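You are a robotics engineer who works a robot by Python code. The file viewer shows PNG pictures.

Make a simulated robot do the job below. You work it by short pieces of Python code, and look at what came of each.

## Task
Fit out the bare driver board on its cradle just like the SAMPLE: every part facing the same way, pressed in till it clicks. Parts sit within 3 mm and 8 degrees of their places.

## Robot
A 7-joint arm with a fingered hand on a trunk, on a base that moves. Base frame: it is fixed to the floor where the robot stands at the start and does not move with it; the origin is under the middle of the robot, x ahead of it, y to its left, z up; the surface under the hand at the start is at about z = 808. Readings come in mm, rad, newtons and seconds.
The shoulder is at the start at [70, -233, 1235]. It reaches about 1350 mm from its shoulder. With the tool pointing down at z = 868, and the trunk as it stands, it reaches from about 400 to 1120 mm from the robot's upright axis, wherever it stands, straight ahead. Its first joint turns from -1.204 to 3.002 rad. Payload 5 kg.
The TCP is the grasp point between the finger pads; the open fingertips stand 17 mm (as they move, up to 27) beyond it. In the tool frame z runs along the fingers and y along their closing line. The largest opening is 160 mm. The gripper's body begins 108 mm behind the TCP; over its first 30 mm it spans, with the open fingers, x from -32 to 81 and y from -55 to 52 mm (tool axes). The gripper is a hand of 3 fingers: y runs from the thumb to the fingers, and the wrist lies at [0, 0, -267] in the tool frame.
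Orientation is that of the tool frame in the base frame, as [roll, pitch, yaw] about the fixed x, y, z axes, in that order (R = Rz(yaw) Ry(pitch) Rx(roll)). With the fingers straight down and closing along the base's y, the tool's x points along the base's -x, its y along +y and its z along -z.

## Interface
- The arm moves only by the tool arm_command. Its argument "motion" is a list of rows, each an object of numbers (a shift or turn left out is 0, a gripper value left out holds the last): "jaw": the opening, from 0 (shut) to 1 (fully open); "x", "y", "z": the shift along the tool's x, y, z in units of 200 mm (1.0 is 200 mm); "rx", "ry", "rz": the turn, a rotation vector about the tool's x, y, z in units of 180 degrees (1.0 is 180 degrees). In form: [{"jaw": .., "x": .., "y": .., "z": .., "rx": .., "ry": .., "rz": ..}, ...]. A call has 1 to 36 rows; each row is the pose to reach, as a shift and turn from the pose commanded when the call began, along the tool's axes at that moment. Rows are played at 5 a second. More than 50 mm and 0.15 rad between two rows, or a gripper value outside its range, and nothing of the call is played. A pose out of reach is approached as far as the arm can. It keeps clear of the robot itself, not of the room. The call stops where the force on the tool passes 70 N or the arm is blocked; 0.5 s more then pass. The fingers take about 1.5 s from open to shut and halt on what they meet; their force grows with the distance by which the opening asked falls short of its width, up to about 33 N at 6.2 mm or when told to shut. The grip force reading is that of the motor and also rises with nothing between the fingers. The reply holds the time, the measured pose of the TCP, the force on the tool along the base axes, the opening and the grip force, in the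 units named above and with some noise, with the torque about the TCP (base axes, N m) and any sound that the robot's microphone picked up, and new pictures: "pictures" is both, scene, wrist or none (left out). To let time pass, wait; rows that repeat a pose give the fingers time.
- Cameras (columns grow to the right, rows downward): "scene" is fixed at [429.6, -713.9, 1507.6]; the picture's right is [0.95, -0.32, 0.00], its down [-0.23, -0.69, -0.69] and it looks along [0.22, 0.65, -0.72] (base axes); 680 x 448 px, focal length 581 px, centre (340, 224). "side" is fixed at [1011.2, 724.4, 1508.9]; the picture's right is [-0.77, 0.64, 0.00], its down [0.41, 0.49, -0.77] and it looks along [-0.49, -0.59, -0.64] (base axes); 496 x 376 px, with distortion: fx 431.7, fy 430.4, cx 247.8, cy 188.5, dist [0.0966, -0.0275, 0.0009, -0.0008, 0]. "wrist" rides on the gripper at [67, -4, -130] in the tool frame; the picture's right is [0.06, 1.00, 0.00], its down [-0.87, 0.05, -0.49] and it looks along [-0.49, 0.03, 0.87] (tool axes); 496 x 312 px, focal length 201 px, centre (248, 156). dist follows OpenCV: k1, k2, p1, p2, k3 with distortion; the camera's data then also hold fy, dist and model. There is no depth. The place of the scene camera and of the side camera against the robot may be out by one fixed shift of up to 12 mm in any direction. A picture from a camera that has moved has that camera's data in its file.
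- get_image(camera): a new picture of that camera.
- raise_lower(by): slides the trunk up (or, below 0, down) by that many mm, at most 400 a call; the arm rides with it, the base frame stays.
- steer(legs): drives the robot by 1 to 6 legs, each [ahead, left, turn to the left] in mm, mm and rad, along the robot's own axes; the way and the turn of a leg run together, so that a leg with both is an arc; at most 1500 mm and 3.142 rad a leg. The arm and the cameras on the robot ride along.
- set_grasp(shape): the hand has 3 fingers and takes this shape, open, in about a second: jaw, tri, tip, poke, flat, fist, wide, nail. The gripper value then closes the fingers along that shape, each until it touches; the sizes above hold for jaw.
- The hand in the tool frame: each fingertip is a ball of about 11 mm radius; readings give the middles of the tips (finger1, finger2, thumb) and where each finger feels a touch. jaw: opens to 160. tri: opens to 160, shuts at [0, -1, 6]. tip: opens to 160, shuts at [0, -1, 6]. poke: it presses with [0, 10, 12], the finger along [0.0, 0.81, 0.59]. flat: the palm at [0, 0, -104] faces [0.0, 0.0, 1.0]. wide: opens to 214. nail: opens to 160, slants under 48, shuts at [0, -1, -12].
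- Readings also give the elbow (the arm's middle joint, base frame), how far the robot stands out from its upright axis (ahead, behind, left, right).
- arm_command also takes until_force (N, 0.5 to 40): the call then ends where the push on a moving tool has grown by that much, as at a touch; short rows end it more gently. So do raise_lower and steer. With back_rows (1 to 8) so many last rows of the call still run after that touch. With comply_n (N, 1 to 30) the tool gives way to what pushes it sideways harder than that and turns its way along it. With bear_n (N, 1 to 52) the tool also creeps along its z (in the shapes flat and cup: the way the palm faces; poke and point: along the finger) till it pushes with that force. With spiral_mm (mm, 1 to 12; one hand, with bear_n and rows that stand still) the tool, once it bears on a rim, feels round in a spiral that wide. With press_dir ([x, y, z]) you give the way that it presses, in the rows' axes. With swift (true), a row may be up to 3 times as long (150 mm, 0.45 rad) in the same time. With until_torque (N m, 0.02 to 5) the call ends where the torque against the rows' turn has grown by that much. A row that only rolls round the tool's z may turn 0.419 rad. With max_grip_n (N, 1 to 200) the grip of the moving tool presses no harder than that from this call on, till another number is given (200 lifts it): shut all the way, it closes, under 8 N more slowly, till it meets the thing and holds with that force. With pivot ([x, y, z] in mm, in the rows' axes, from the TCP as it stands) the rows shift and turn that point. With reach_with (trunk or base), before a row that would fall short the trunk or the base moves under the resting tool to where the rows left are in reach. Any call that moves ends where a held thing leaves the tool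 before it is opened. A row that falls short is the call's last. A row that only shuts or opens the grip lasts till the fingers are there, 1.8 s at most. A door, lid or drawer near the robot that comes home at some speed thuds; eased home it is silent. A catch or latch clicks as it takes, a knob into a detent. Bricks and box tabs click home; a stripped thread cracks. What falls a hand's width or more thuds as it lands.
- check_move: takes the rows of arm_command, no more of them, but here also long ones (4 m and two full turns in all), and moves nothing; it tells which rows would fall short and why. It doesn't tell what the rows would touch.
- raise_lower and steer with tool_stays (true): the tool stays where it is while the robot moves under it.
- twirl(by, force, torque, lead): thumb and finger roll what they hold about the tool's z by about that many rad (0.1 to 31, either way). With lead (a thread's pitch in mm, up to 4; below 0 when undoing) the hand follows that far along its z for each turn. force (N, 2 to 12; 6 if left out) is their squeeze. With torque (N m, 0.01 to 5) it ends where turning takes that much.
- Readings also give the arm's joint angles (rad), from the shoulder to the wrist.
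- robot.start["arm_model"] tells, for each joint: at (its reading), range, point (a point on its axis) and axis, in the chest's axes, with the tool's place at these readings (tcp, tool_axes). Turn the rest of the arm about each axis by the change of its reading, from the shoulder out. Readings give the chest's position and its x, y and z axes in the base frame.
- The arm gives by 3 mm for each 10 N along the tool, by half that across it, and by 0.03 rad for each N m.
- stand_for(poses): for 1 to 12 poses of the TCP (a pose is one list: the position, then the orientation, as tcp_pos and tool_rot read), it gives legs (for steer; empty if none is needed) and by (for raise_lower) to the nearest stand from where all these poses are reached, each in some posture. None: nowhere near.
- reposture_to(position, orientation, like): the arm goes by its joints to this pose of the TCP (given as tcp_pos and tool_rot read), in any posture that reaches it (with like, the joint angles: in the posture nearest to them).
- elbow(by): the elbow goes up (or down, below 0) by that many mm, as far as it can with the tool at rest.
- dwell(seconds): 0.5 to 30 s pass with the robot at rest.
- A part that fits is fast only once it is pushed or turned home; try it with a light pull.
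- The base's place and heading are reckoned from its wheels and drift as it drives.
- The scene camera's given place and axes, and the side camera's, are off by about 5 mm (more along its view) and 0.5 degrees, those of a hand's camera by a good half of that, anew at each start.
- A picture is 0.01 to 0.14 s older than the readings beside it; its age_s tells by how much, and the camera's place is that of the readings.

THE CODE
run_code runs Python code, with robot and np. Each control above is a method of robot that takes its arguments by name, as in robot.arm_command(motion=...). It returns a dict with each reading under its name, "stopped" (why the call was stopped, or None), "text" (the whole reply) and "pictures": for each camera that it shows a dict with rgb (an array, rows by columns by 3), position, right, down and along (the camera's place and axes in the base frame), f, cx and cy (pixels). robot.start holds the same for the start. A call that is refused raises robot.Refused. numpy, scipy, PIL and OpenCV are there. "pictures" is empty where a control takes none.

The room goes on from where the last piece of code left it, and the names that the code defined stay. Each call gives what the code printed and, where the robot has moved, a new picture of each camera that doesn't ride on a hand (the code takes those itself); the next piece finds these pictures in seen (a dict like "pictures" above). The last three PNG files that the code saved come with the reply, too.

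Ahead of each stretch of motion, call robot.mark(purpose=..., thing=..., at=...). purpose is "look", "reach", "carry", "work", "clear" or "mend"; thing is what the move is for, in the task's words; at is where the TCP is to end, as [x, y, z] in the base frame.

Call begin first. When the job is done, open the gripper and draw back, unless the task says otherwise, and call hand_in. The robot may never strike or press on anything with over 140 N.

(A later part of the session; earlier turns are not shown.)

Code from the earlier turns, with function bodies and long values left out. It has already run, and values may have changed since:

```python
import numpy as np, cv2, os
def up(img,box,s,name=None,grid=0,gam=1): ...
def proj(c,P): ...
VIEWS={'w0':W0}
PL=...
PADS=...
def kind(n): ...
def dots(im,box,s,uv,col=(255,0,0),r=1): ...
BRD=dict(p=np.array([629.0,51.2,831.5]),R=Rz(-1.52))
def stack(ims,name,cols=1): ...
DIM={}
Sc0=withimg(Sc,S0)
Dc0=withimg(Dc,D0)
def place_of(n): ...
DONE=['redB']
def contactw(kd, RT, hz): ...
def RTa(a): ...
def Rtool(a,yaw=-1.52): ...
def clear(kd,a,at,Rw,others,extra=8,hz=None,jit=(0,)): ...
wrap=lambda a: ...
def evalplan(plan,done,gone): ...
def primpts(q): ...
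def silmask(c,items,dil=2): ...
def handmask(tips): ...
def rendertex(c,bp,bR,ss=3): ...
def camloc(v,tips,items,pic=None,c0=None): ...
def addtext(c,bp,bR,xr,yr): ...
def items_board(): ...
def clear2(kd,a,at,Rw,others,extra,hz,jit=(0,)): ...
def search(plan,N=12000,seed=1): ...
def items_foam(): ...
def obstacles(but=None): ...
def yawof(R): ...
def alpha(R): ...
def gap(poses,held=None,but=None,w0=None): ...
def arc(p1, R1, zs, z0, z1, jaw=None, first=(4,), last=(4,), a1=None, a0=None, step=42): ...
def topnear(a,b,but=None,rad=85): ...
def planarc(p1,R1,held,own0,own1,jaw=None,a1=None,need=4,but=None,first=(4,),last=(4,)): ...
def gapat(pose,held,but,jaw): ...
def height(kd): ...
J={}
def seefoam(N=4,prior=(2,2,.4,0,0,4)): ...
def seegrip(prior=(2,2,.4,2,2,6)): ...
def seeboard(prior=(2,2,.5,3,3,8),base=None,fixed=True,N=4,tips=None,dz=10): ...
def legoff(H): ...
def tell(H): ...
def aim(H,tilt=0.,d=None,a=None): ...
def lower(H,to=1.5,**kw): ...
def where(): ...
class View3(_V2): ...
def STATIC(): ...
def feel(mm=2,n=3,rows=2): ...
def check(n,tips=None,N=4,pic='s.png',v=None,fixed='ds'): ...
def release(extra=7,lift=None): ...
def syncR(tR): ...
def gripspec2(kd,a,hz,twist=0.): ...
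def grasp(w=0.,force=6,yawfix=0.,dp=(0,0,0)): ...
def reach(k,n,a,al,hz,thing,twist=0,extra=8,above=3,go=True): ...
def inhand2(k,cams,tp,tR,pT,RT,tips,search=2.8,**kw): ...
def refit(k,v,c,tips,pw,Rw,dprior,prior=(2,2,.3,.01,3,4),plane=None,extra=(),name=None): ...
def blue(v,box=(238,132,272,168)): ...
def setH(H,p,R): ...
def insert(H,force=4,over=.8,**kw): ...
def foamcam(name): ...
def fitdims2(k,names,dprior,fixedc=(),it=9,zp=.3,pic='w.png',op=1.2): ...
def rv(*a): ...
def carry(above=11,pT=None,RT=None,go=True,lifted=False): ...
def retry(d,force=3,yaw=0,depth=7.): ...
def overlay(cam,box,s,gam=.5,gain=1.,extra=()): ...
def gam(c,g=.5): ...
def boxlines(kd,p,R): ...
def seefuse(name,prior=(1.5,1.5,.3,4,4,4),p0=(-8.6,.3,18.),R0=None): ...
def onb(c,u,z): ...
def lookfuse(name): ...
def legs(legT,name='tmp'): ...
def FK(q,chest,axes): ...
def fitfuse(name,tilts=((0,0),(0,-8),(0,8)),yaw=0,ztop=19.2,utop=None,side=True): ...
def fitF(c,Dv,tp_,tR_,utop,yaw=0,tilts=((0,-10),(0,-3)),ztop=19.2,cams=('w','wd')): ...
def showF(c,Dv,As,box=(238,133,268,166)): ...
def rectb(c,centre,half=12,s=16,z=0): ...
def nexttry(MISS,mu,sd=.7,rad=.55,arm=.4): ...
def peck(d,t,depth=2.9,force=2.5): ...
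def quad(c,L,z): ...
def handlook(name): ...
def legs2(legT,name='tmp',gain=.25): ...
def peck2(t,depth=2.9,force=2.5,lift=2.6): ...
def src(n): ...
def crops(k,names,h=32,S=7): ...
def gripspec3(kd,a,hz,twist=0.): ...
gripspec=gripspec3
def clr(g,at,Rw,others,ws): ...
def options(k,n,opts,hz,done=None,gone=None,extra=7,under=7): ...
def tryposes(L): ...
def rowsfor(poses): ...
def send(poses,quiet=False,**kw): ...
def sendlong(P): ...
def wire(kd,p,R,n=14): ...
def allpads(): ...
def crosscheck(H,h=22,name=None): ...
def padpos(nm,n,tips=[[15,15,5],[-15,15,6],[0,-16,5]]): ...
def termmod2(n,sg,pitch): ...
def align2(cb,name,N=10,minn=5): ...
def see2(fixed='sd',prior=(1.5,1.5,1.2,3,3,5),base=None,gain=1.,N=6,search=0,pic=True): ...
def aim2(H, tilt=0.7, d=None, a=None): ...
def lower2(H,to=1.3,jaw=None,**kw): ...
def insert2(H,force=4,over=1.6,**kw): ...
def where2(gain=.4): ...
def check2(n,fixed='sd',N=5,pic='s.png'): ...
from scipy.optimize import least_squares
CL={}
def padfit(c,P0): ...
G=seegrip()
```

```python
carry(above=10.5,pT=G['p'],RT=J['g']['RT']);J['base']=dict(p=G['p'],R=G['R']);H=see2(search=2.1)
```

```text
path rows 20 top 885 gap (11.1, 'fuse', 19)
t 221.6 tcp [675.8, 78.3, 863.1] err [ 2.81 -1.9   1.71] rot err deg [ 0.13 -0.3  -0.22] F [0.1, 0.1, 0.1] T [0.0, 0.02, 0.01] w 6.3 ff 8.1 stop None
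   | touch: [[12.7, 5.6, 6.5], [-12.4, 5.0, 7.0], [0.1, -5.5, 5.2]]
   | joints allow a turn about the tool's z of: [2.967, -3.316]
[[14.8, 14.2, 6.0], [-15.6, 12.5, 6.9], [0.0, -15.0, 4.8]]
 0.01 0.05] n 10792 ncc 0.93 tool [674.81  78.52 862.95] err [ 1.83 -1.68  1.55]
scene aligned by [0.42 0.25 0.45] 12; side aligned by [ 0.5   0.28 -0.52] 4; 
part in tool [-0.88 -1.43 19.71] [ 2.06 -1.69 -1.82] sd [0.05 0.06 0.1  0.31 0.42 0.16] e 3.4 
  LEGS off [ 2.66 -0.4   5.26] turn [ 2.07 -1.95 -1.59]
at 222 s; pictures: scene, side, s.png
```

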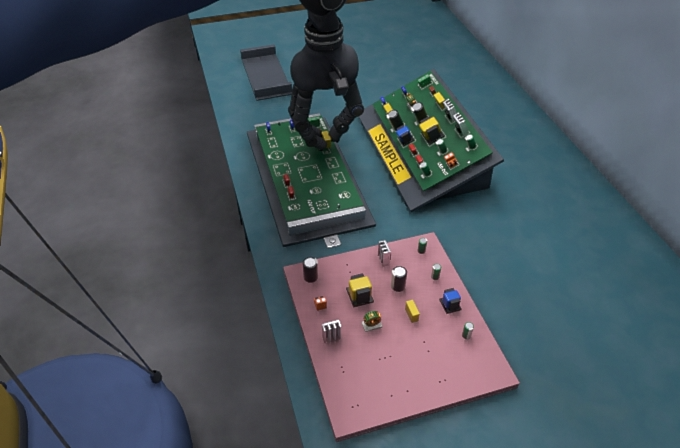

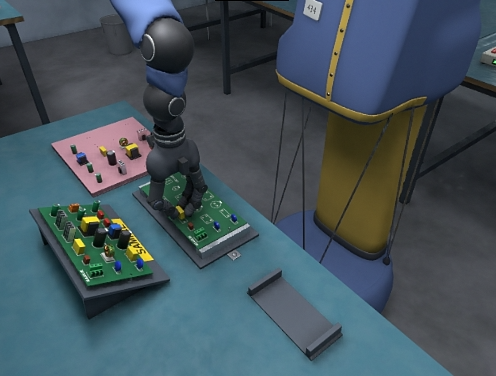

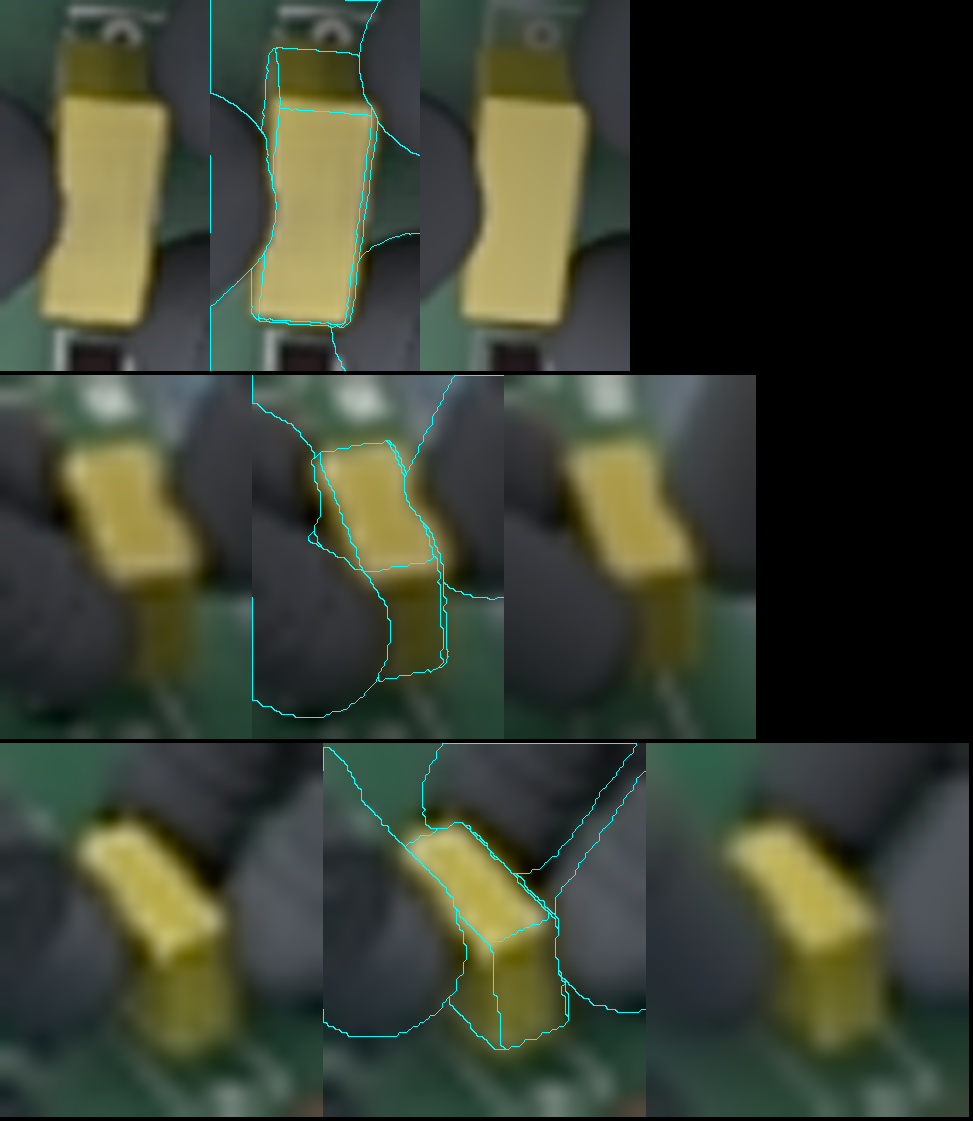

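```python
lower2(H,to=1.3);H=see2(gain=.6)
def zoomlegs(H,h=22,S=16):
    c=H['c'];u=proj(c,H['pw'])[0].astype(int);box=(u[0]-h,u[1]-h-4,u[0]+h,u[1]+h);im=up(c['rgbf']*1.6,box,S,None,5,.6);i2=im.copy()
    dots(i2,box,S,proj(c,allpads()),(255,0,0),3);dots(i2,box,S,proj(c,np.array([H['pw']+H['Rw']@[x,y,-z] for x,y in PADS[J['kd']] for z in np.linspace(0,6.5,6)])),(0,255,255),1);stack([im,i2],'t.png',2)
zoomlegs(H)
```

```text
t 222.5 tcp [673.1, 79.6, 859.9] err [0.27 0.01 0.85] rot err deg [ 0.07 -0.13 -0.34] F [-0.6, -1.1, -0.3] T [-0.01, -0.02, 0.0] w 6.3 ff 8.5 stop None
   | touch: [[12.3, 6.5, 5.9], [-13.2, 4.9, 6.7], [0.1, -5.4, 4.6]]
   | joints allow a turn about the tool's z of: [2.967, -3.316]
[[14.8, 14.2, 6.0], [-15.6, 12.5, 6.9], [0.0, -15.0, 4.8]]
 0.01 0.05] n 10755 ncc 0.93 tool [673.24  79.7  859.07] err [0.41 0.11 0.03]
scene aligned by [0.44 0.26 0.46] 11; side aligned by [ 0.53  0.27 -0.53] 4; 
part in tool [-0.62 -1.44 19.74] [ 0.82 -1.98 -1.6 ] sd [0.06 0.07 0.11 0.33 0.53 0.16] e 3.1 
  LEGS off [ 0.35 -0.26  1.29] turn [-0.58 -0.67  0.05]
at 222 s; pictures: scene, side, s.png, t.png
```

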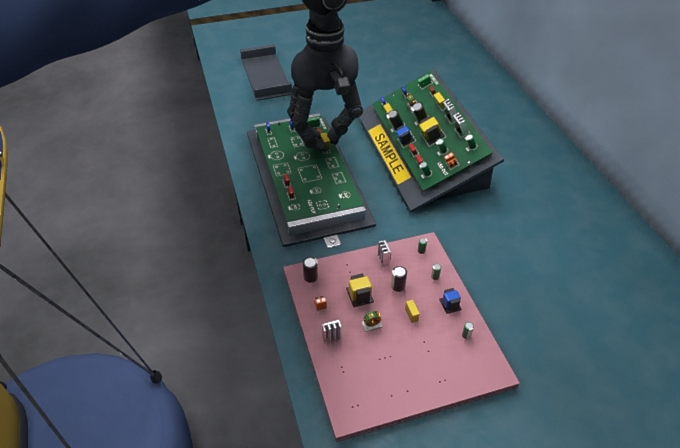

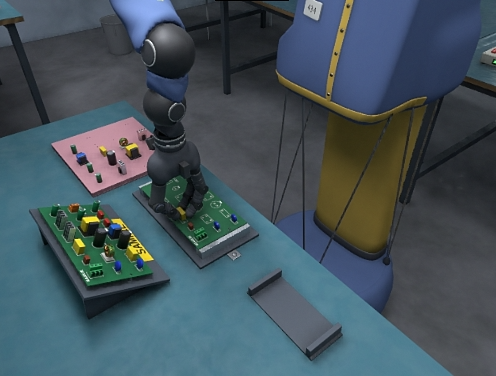

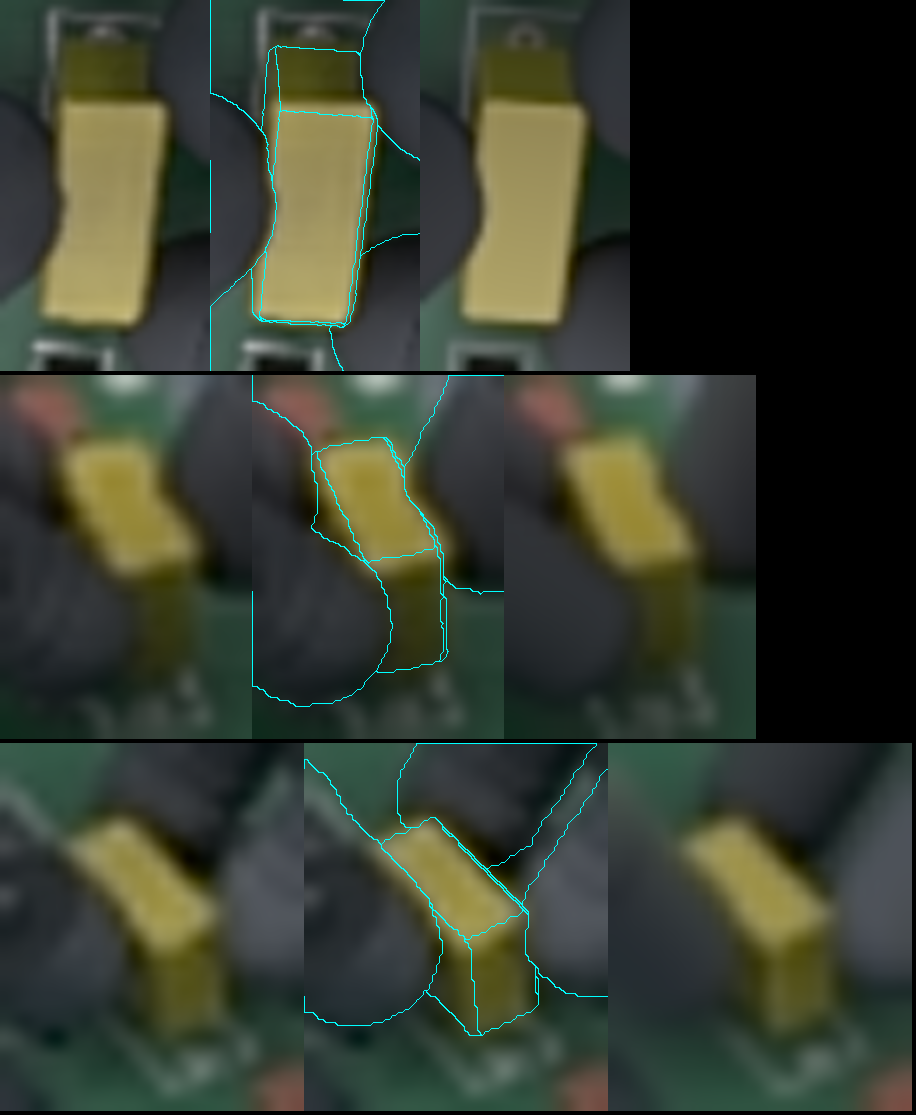

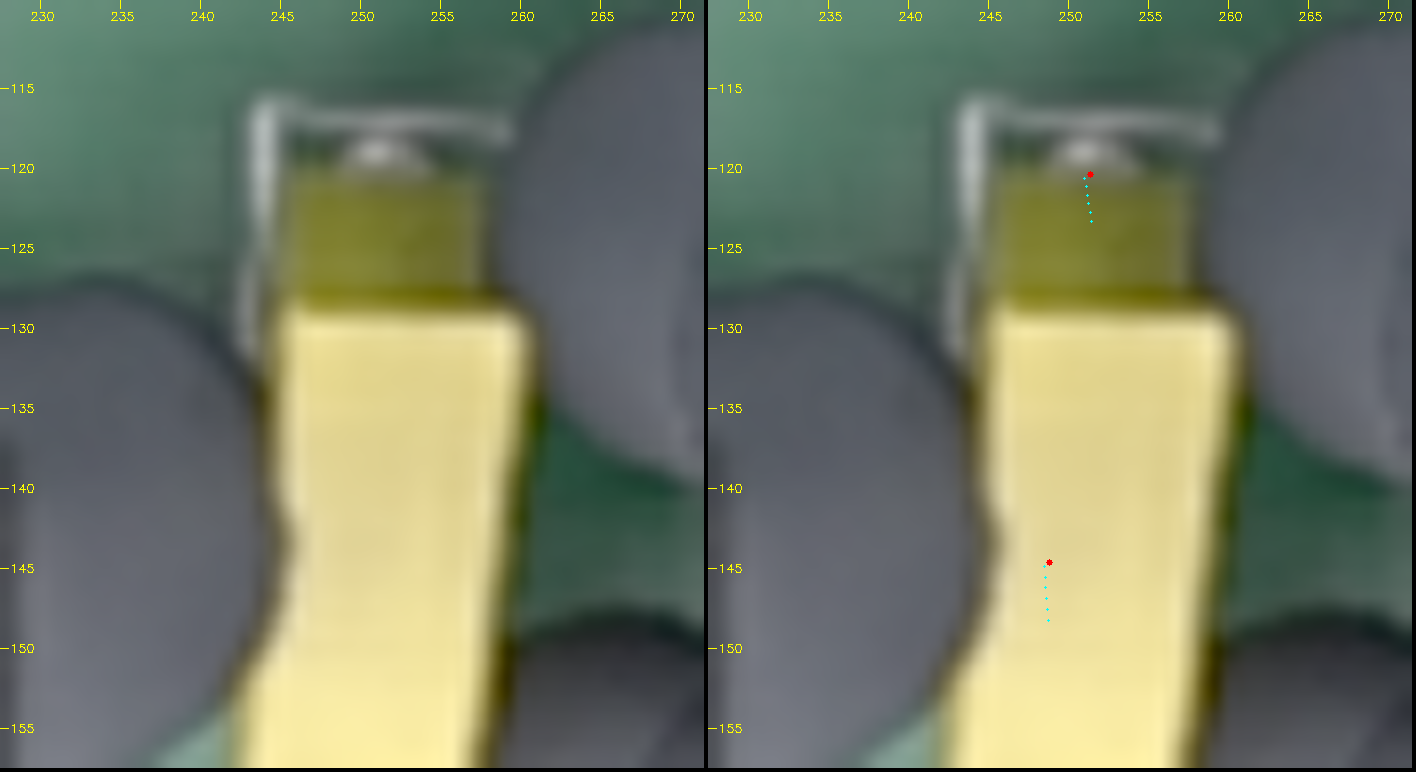

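```python
r=insert2(H,force=4,tilt=0,d=(.3,-.3,1.3));s=where2()
```

```text
t 224.9 tcp [673.6, 79.8, 853.5] err [ 0.65 -0.21  3.83] rot err deg [ 0.24 -0.24 -0.23] F [-0.1, -0.8, 1.3] T [0.02, 0.0, -0.01] w 6.3 ff 7.9 stop stopped in row 8: the force on the tool changed by as much as was asked; the commanded pose now lies on the row's line, as far along as the tool got
   | touch: [[13.0, 5.7, 5.2], [-12.3, 4.9, 6.1], [-0.5, -5.4, 5.9]]
   | joints allow a turn about the tool's z of: [2.967, -3.316]
   | heard: snap
   | stopped in row 8: the force on the tool changed by as much as was asked; the commanded pose now lies on the row's line, as far along as the tool got
[[14.8, 14.2, 6.0], [-15.1, 13.1, 5.4], [0.0, -15.0, 4.8]]
tool [673.    80.22 851.81] err [0.05 0.21 2.13] seat off [0.04 0.32 0.53] legs [ 0.12  0.25 -5.97]
at 225 s; pictures: scene, side
```

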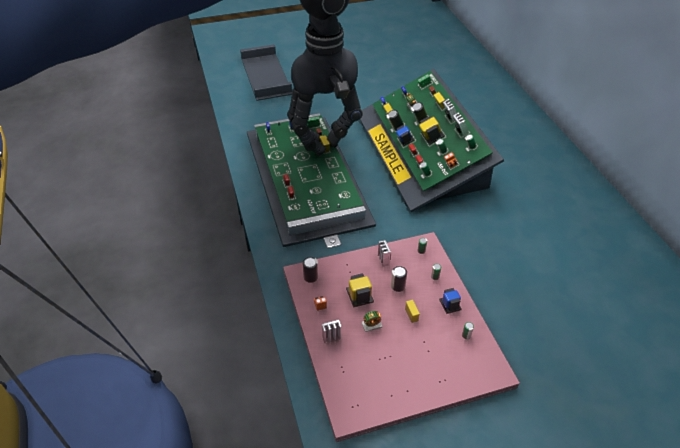

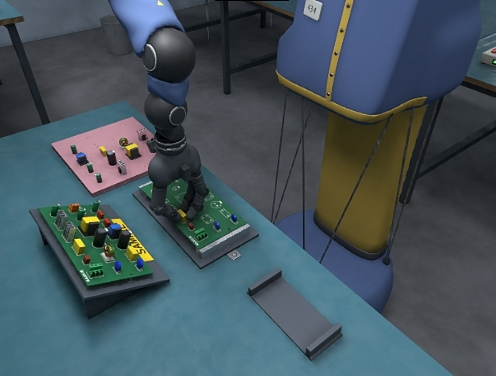

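```python
release(extra=7,lift=24);G=check2('yboxB',pic='t.png')
options('ybox2','yboxA',[(0,0,0)],21,extra=10)
reach('ybox2','yboxA',0,0,21.,'yellow box capacitor',extra=10,above=3)
```

```text
t 227.0 tcp [672.5, 79.9, 876.9] err [-0.47 -0.19  1.09] rot err deg [ 0.24 -0.24 -0.23] F [-0.3, 0.0, 1.5] T [0.0, -0.04, -0.01] w 16.2 ff 0.0 stop None
   | joints allow a turn about the tool's z of: [2.967, -3.316]
scene aligned by [1.07 0.04 0.43] 11; side aligned by [ 1.02  0.14 -0.65] 6; 
SEAT yboxB [0.04 0.23 0.39] [ 1.29 -0.37 -0.63] e 2.7
ybox2 yboxA a 0 al 0 tw 0 w 10.7 board {'discA': 3.4} foam {'toroid': 2.2}
grip [ 0.   0.1 21. ] w 10.7 tcp [ 684.78 -295.39  835.  ] alpha 0
path rows 14 top 878 gap (3.7, 'f_toroid', 13)
t 230.0 tcp [683.2, -296.8, 837.0] err [-1.58 -1.41 -1.  ] rot err deg [ 0.01 -0.24 -0.18] F [0.6, 0.2, 0.1] T [0.01, 0.01, 0.02] w 19.7 ff 0.0 stop None
   | joints allow a turn about the tool's z of: [3.491, -2.618]
foam: part in tool [ 0.08 -1.31 20.04] want [ 0.   0.1 21. ] yaw off [0.14 0.34 0.81] e 2.2 tips [ 14.9   20.7  -15.01  20.41   0.09 -23.02] world [-0.29 -1.41  0.03]
at 230 s; pictures: scene, side, t.png, s.png, w.png
```

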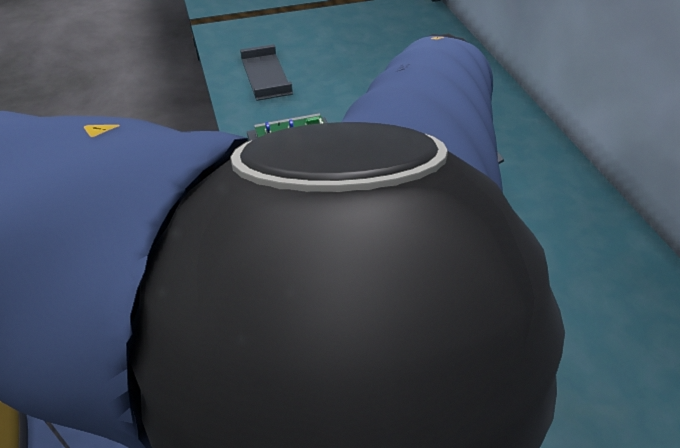

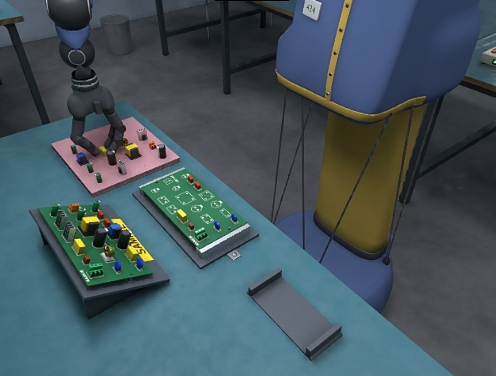

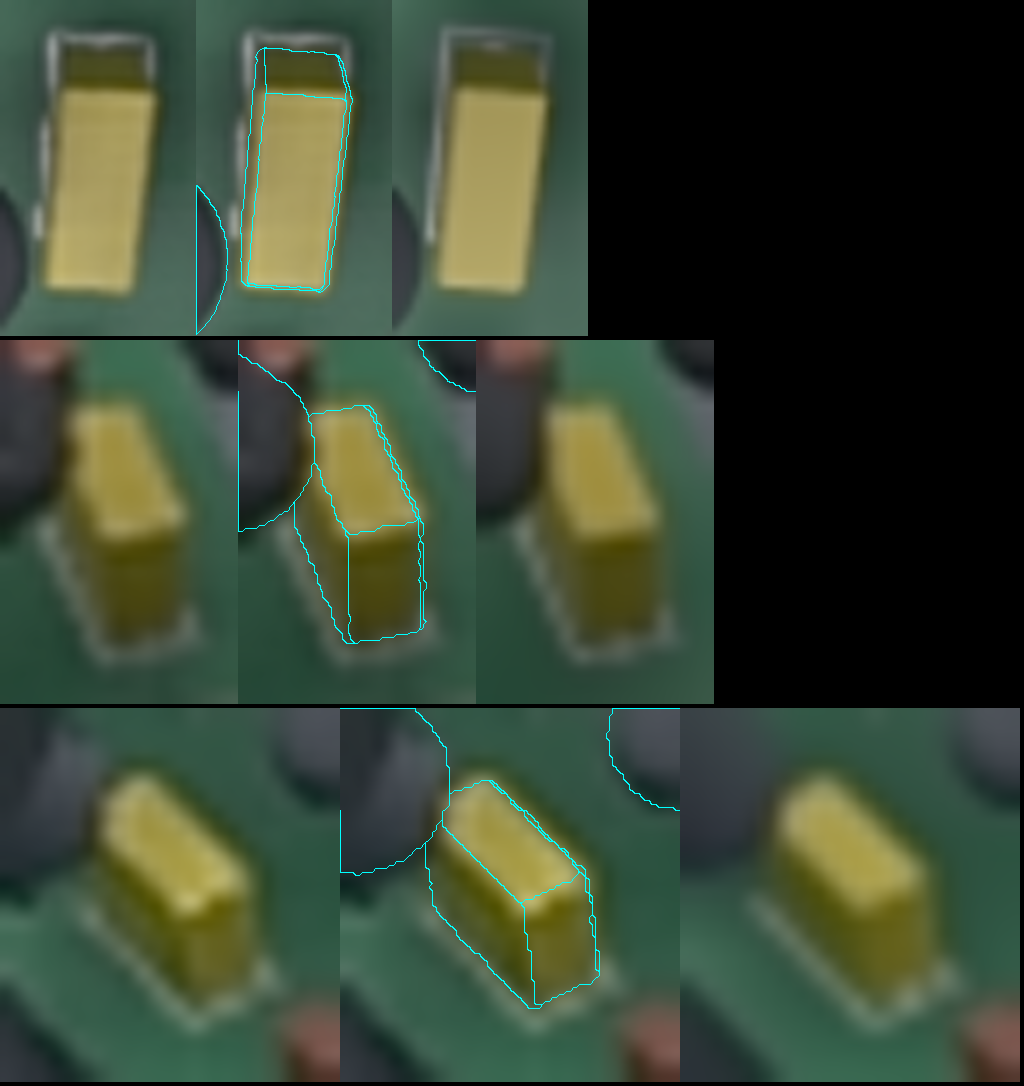

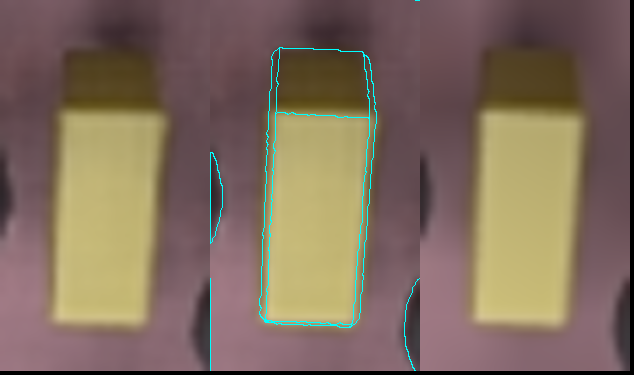

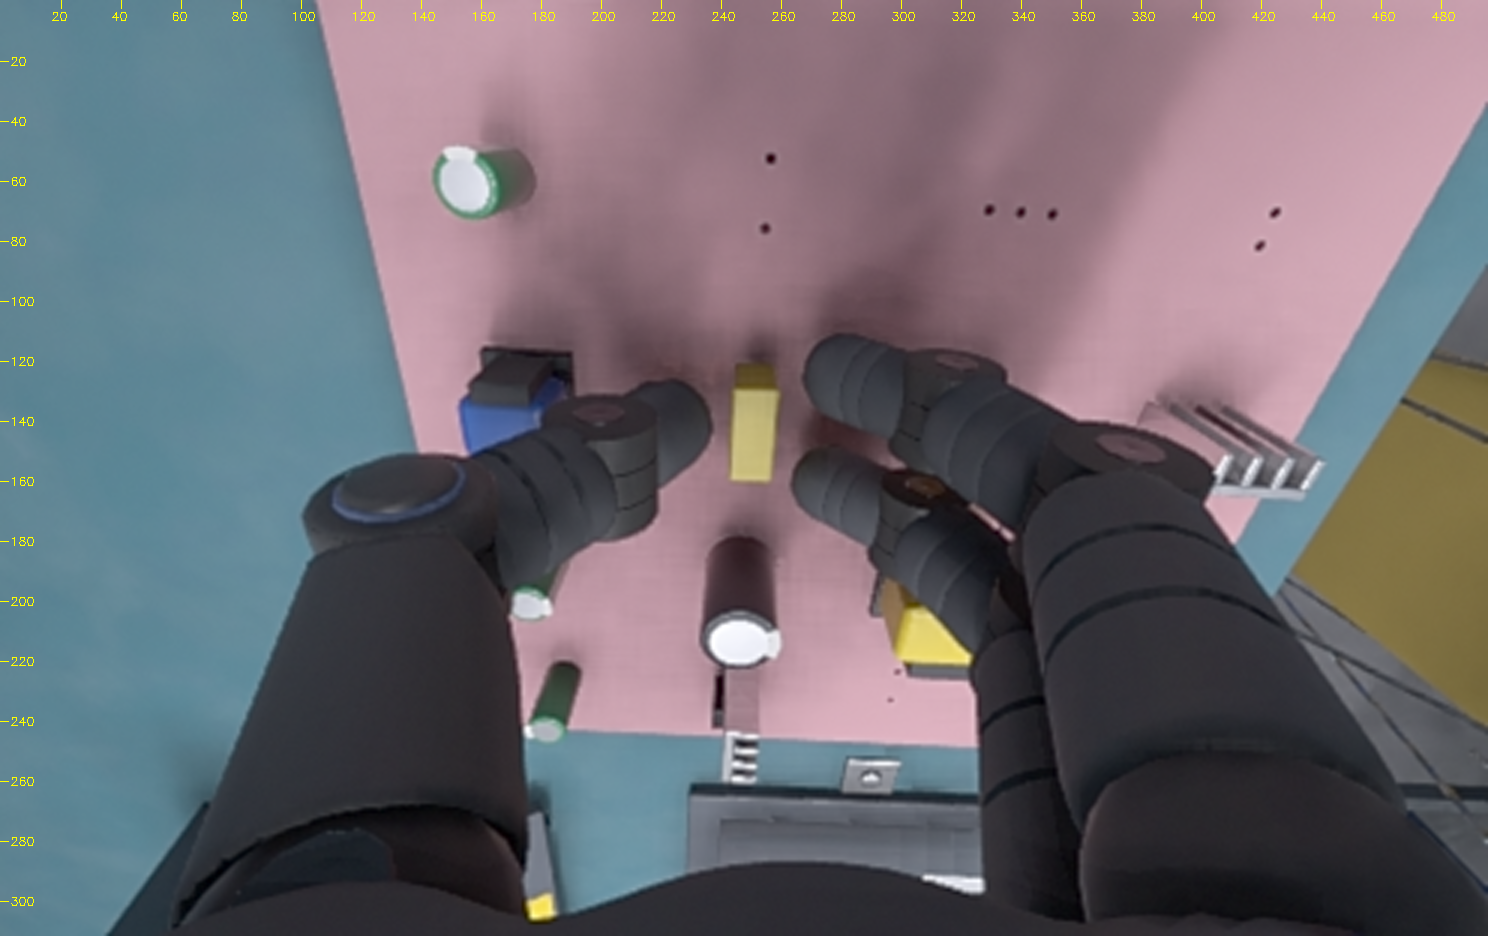

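```python
grasp(w=0.,force=8,dp=(0,0,.6));G=seegrip()
if np.abs(G['p']-J['g']['pT']).max()<2.5:
    carry(above=10.5,pT=G['p'],RT=J['g']['RT']);J['base']=dict(p=G['p'],R=G['R']);H=see2(search=2.1)
```

```text
t 231.3 tcp [683.5, -295.5, 836.0] err [-0.87  1.24  1.58] rot err deg [-0.04 -0.24 -0.12] F [-0.9, 0.7, 0.7] T [0.02, -0.03, -0.02] w 6.4 ff 8.4 stop None
   | mean force: [-0.57, 0.33, 0.42]
   | touch: [[11.2, 4.5, 6.3], [-15.3, 4.4, 6.5], [0.1, -5.4, 4.4]]
   | joints allow a turn about the tool's z of: [3.491, -2.618]
[[14.6, 14.3, 6.4], [-15.0, 13.8, 5.7], [-0.9, -14.7, 4.8]]
gripped: in tool [-1.16 -0.65 21.05] turn [-0.87 -0.07 -1.02] e 2.3 tips [ 15.46  12.79 -14.92  13.19   0.48 -15.58]
path rows 18 top 887 gap (5.2, 'discA', 17)
t 235.4 tcp [587.7, 127.2, 864.5] err [1.35 1.71 1.45] rot err deg [-0.04 -0.24 -0.11] F [-0.2, 0.2, 0.0] T [0.0, 0.01, 0.01] w 6.3 ff 7.8 stop None
   | touch: [[11.1, 6.0, 5.7], [-15.5, 4.8, 6.0], [-1.0, -5.1, 4.6]]
   | joints allow a turn about the tool's z of: [2.793, -3.491]
[[14.6, 14.3, 6.4], [-15.0, 13.8, 5.7], [-0.9, -14.7, 4.8]]
 0.02 0.08] n 10792 ncc 0.90 tool [588.26 126.39 863.66] err [1.91 0.9  0.61]
scene aligned by [1.19 0.09 0.37] 11; side aligned by [ 0.85  0.11 -0.64] 8; 
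part in tool [-2.43 -0.77 22.06] [ 1.19  0.01 -1.48] sd [0.06 0.07 0.1  0.31 0.52 0.18] e 3.1 
  LEGS off [1.99 2.3  3.59] turn [ 1.09  0.05 -1.51]
at 235 s; pictures: scene, side, d.png, s.png
```

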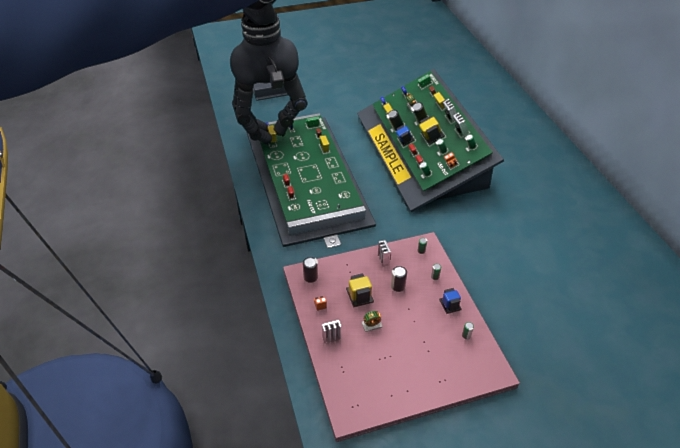

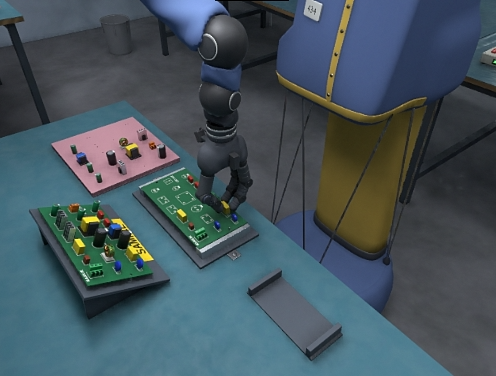

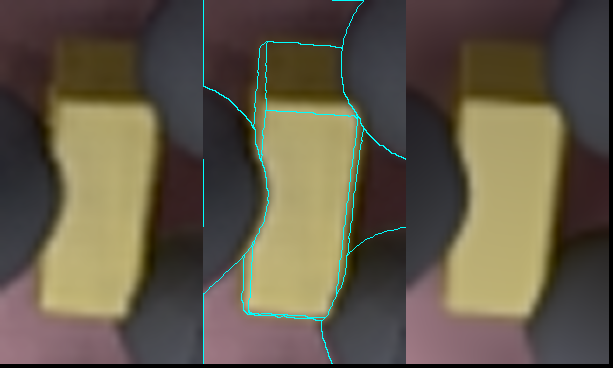

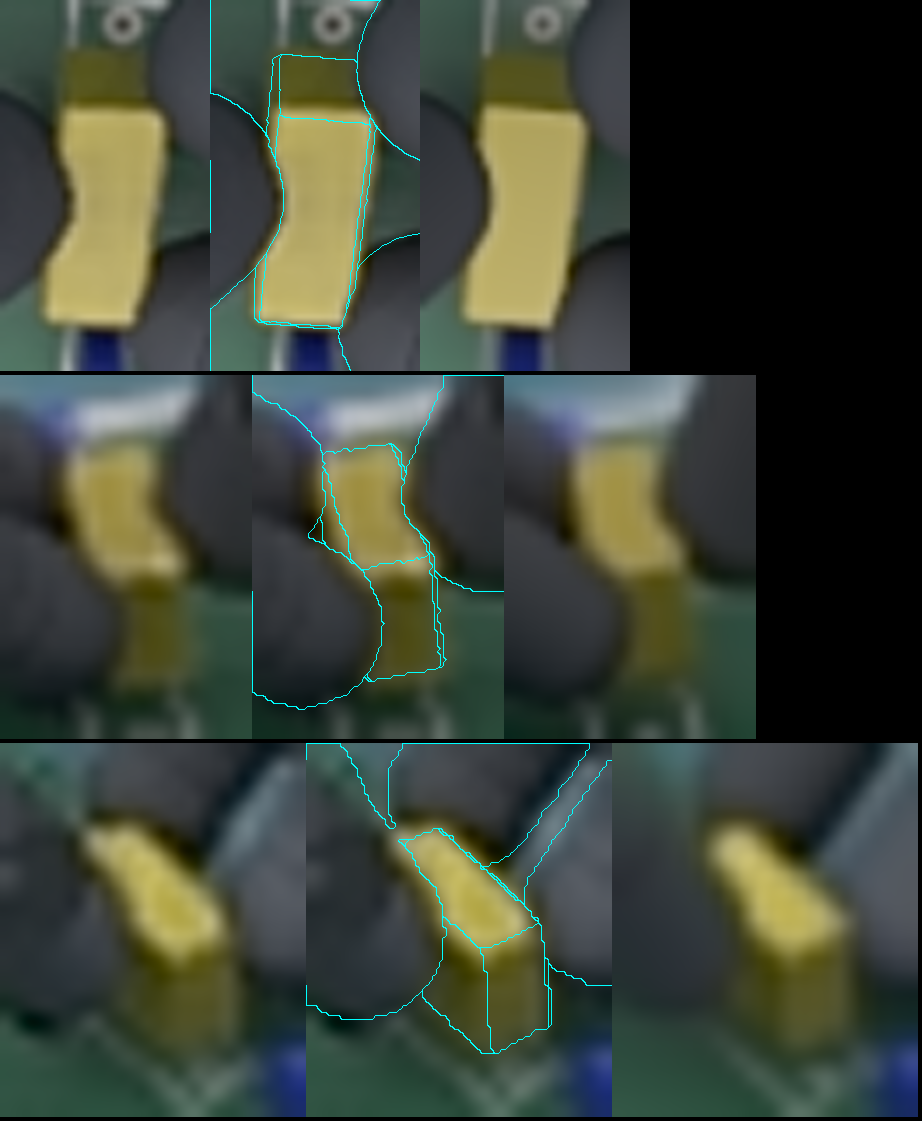

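```python
lower2(H,to=1.4,tilt=0,d=legoff(H)[0]-[0,.2,.3]);H=see2(gain=.6);zoomlegs(H)
```

```text
t 236.1 tcp [587.2, 124.6, 864.6] err [0.92 0.27 2.84] rot err deg [ 0.08 -0.36 -0.35] F [0.2, 0.0, 0.0] T [-0.03, -0.01, 0.0] w 6.3 ff 7.3 stop None
   | touch: [[11.0, 6.1, 6.1], [-14.7, 5.6, 6.3], [-0.1, -4.5, 5.1]]
   | joints allow a turn about the tool's z of: [2.793, -3.316]
[[14.6, 14.3, 6.4], [-15.0, 13.8, 5.7], [-0.9, -14.7, 4.8]]
 0.02 0.08] n 10939 ncc 0.90 tool [586.37 125.04 863.13] err [0.08 0.71 1.36]
scene aligned by [1.2  0.07 0.36] 11; side aligned by [ 0.83  0.11 -0.63] 8; 
part in tool [-2.   -1.41 21.67] [ 0.62 -2.25 -1.82] sd [0.06 0.07 0.11 0.31 0.51 0.16] e 3.2 
  LEGS off [0.95 0.49 3.46] turn [ 0.66 -2.16 -0.47]
at 236 s; pictures: scene, side, s.png, t.png
```

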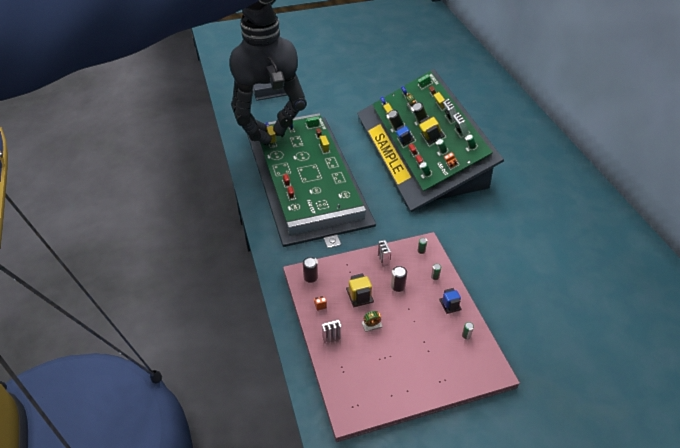

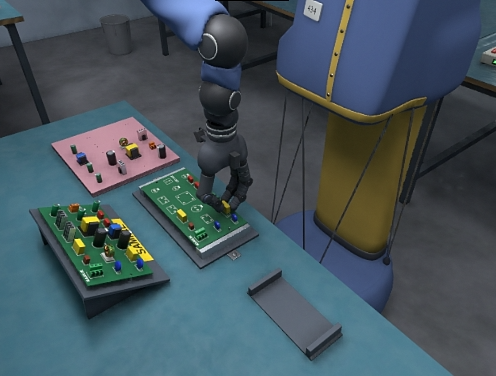

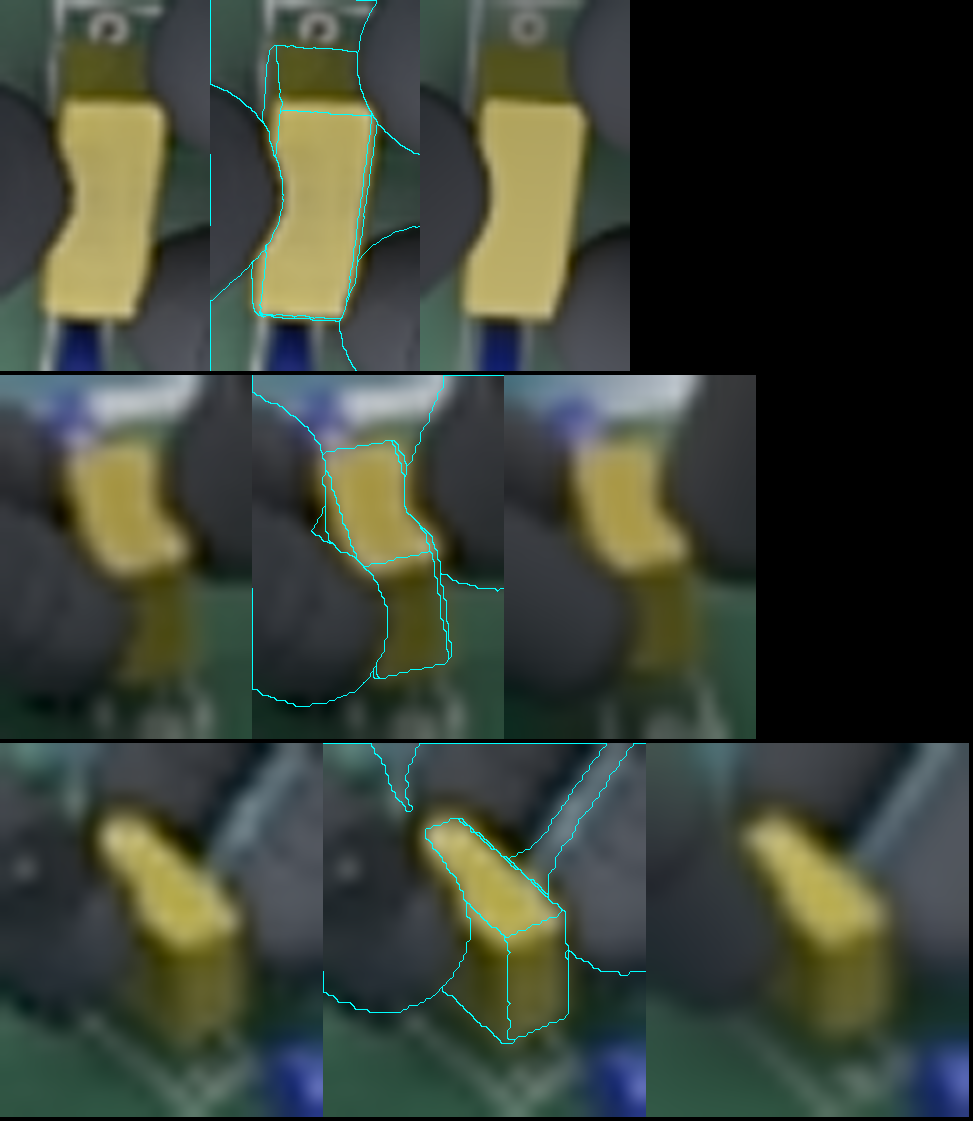

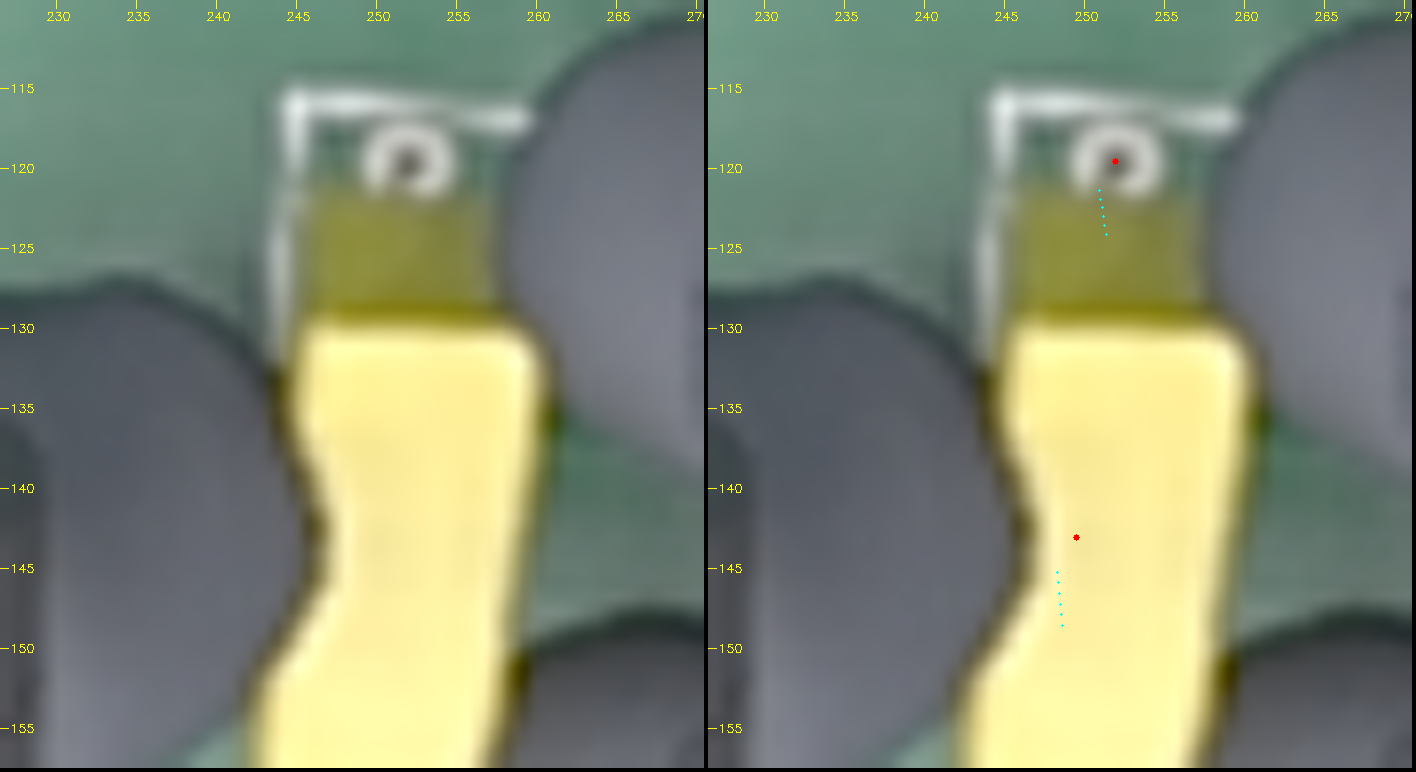

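```python
r=insert2(H,force=4,tilt=.4,d=(.55,.5,3.1));s=where2()
```

```text
t 238.6 tcp [587.8, 125.8, 853.9] err [1.55 1.14 1.94] rot err deg [ 0.03 -0.42 -0.25] F [-0.9, -0.8, 0.6] T [-0.02, -0.01, 0.04] w 6.8 ff 8.2 stop stopped in row 8: the force on the tool changed by as much as was asked; the commanded pose now lies on the row's line, as far along as the tool got
   | touch: [[11.2, 5.5, 5.7], [-14.6, 4.9, 5.3], [-0.1, -5.4, 5.0]]
   | joints allow a turn about the tool's z of: [2.793, -3.316]
   | heard: snap
   | stopped in row 8: the force on the tool changed by as much as was asked; the commanded pose now lies on the row's line, as far along as the tool got
[[14.6, 14.3, 6.4], [-15.3, 13.6, 6.0], [-0.9, -14.7, 4.8]]
tool [586.41 124.95 853.81] err [0.17 0.29 1.85] seat off [0.42 0.24 0.61] legs [ 0.57  0.29 -5.89]
at 239 s; pictures: scene, side
```

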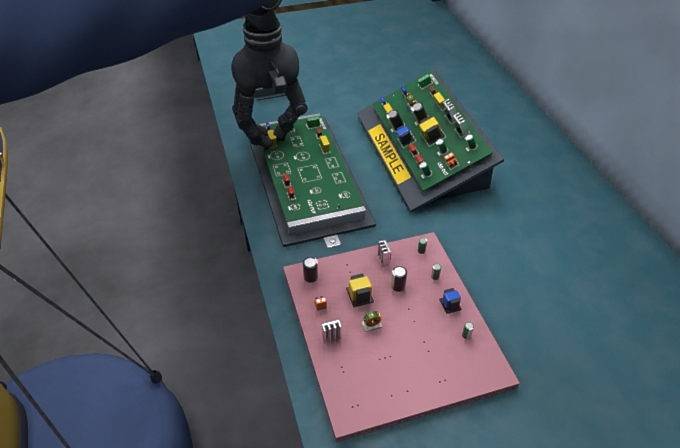

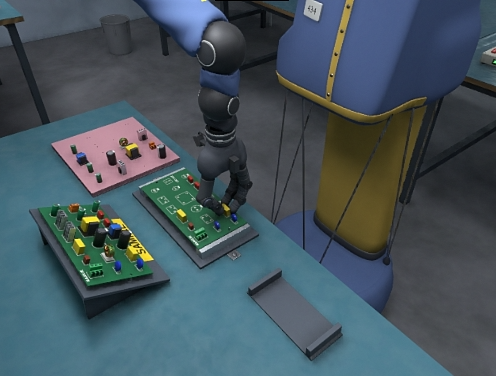

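```python
release(extra=6,lift=24);G=check2('yboxA',pic='s.png')
d=fitdims2('blueT',['red2_f','ybox2_f','gterm_f','disc2_f'],[1]*10,[Sc0,Dc0],pic='t.png')
DIM['blueT']=[float(x) for x in d]
options('blueT','blueT',[(0,0,0),(180,180,0),(90,90,0),(-90,-90,0)],21,extra=9,under=4)
g=gripspec('blueT',0,21,0);print(g,contactw('blueT',RTa(0),21))
```

```text
t 240.8 tcp [587.7, 124.4, 876.7] err [ 1.38 -0.38 -1.11] rot err deg [ 0.03 -0.42 -0.25] F [0.0, 0.0, 0.3] T [-0.03, 0.0, -0.02] w 15.8 ff 0.0 stop None
   | joints allow a turn about the tool's z of: [2.793, -3.316]
scene aligned by [0.7  0.22 0.43] 11; side aligned by [ 0.39  0.41 -0.61] 8; 
SEAT yboxA [-0.02  0.21  0.65] [ 1.58  0.38 -0.78] e 3.1
blueT d [-0.33  0.17  0.11] yaw -0.2 dims [22.72 26.1   3.26 13.63 24.24 23.36 21.37 16.45 24.13  3.76] sd [0.07 0.07 0.08 0.06 0.06 0.05 0.06 0.06 0.06 0.07] off [-0.16 -0.51  0.42 -1.07 -0.64  0.34 -0.77 -1.48 -0.11 -0.2  -0.59 -0.39] e 3.2
blueT blueT a 0 al 0 tw 0 w 19.0 board {} foam {}
blueT blueT a 180 al 180 tw 0 w 19.0 board {} foam {}
blueT blueT a 90 al 90 tw 0 w 20.5 board {'redB': -10.4} foam {'gcap3': 2.1, 'gcap2': 3.6}
blueT blueT a -90 al -90 tw 0 w 20.5 board {'redB': 0.7} foam {'gcap2': 2.1, 'gcap3': 3.6}
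{'RT': array([[ 0., -1., -0.],
       [-1., -0., -0.],
       [ 0.,  0., -1.]]), 'pT': array([ 0.  ,  1.18, 21.  ]), 'w': np.float64(18.99999999999245), 'kd': 'blueT'} (np.float64(18.950000000004454), np.float64(1.1749999999999083), [np.float64(19.20000000000232), np.float64(19.20000000000232), np.float64(22.450000000002134)])
at 241 s; pictures: scene, side, s.png, t.png
```

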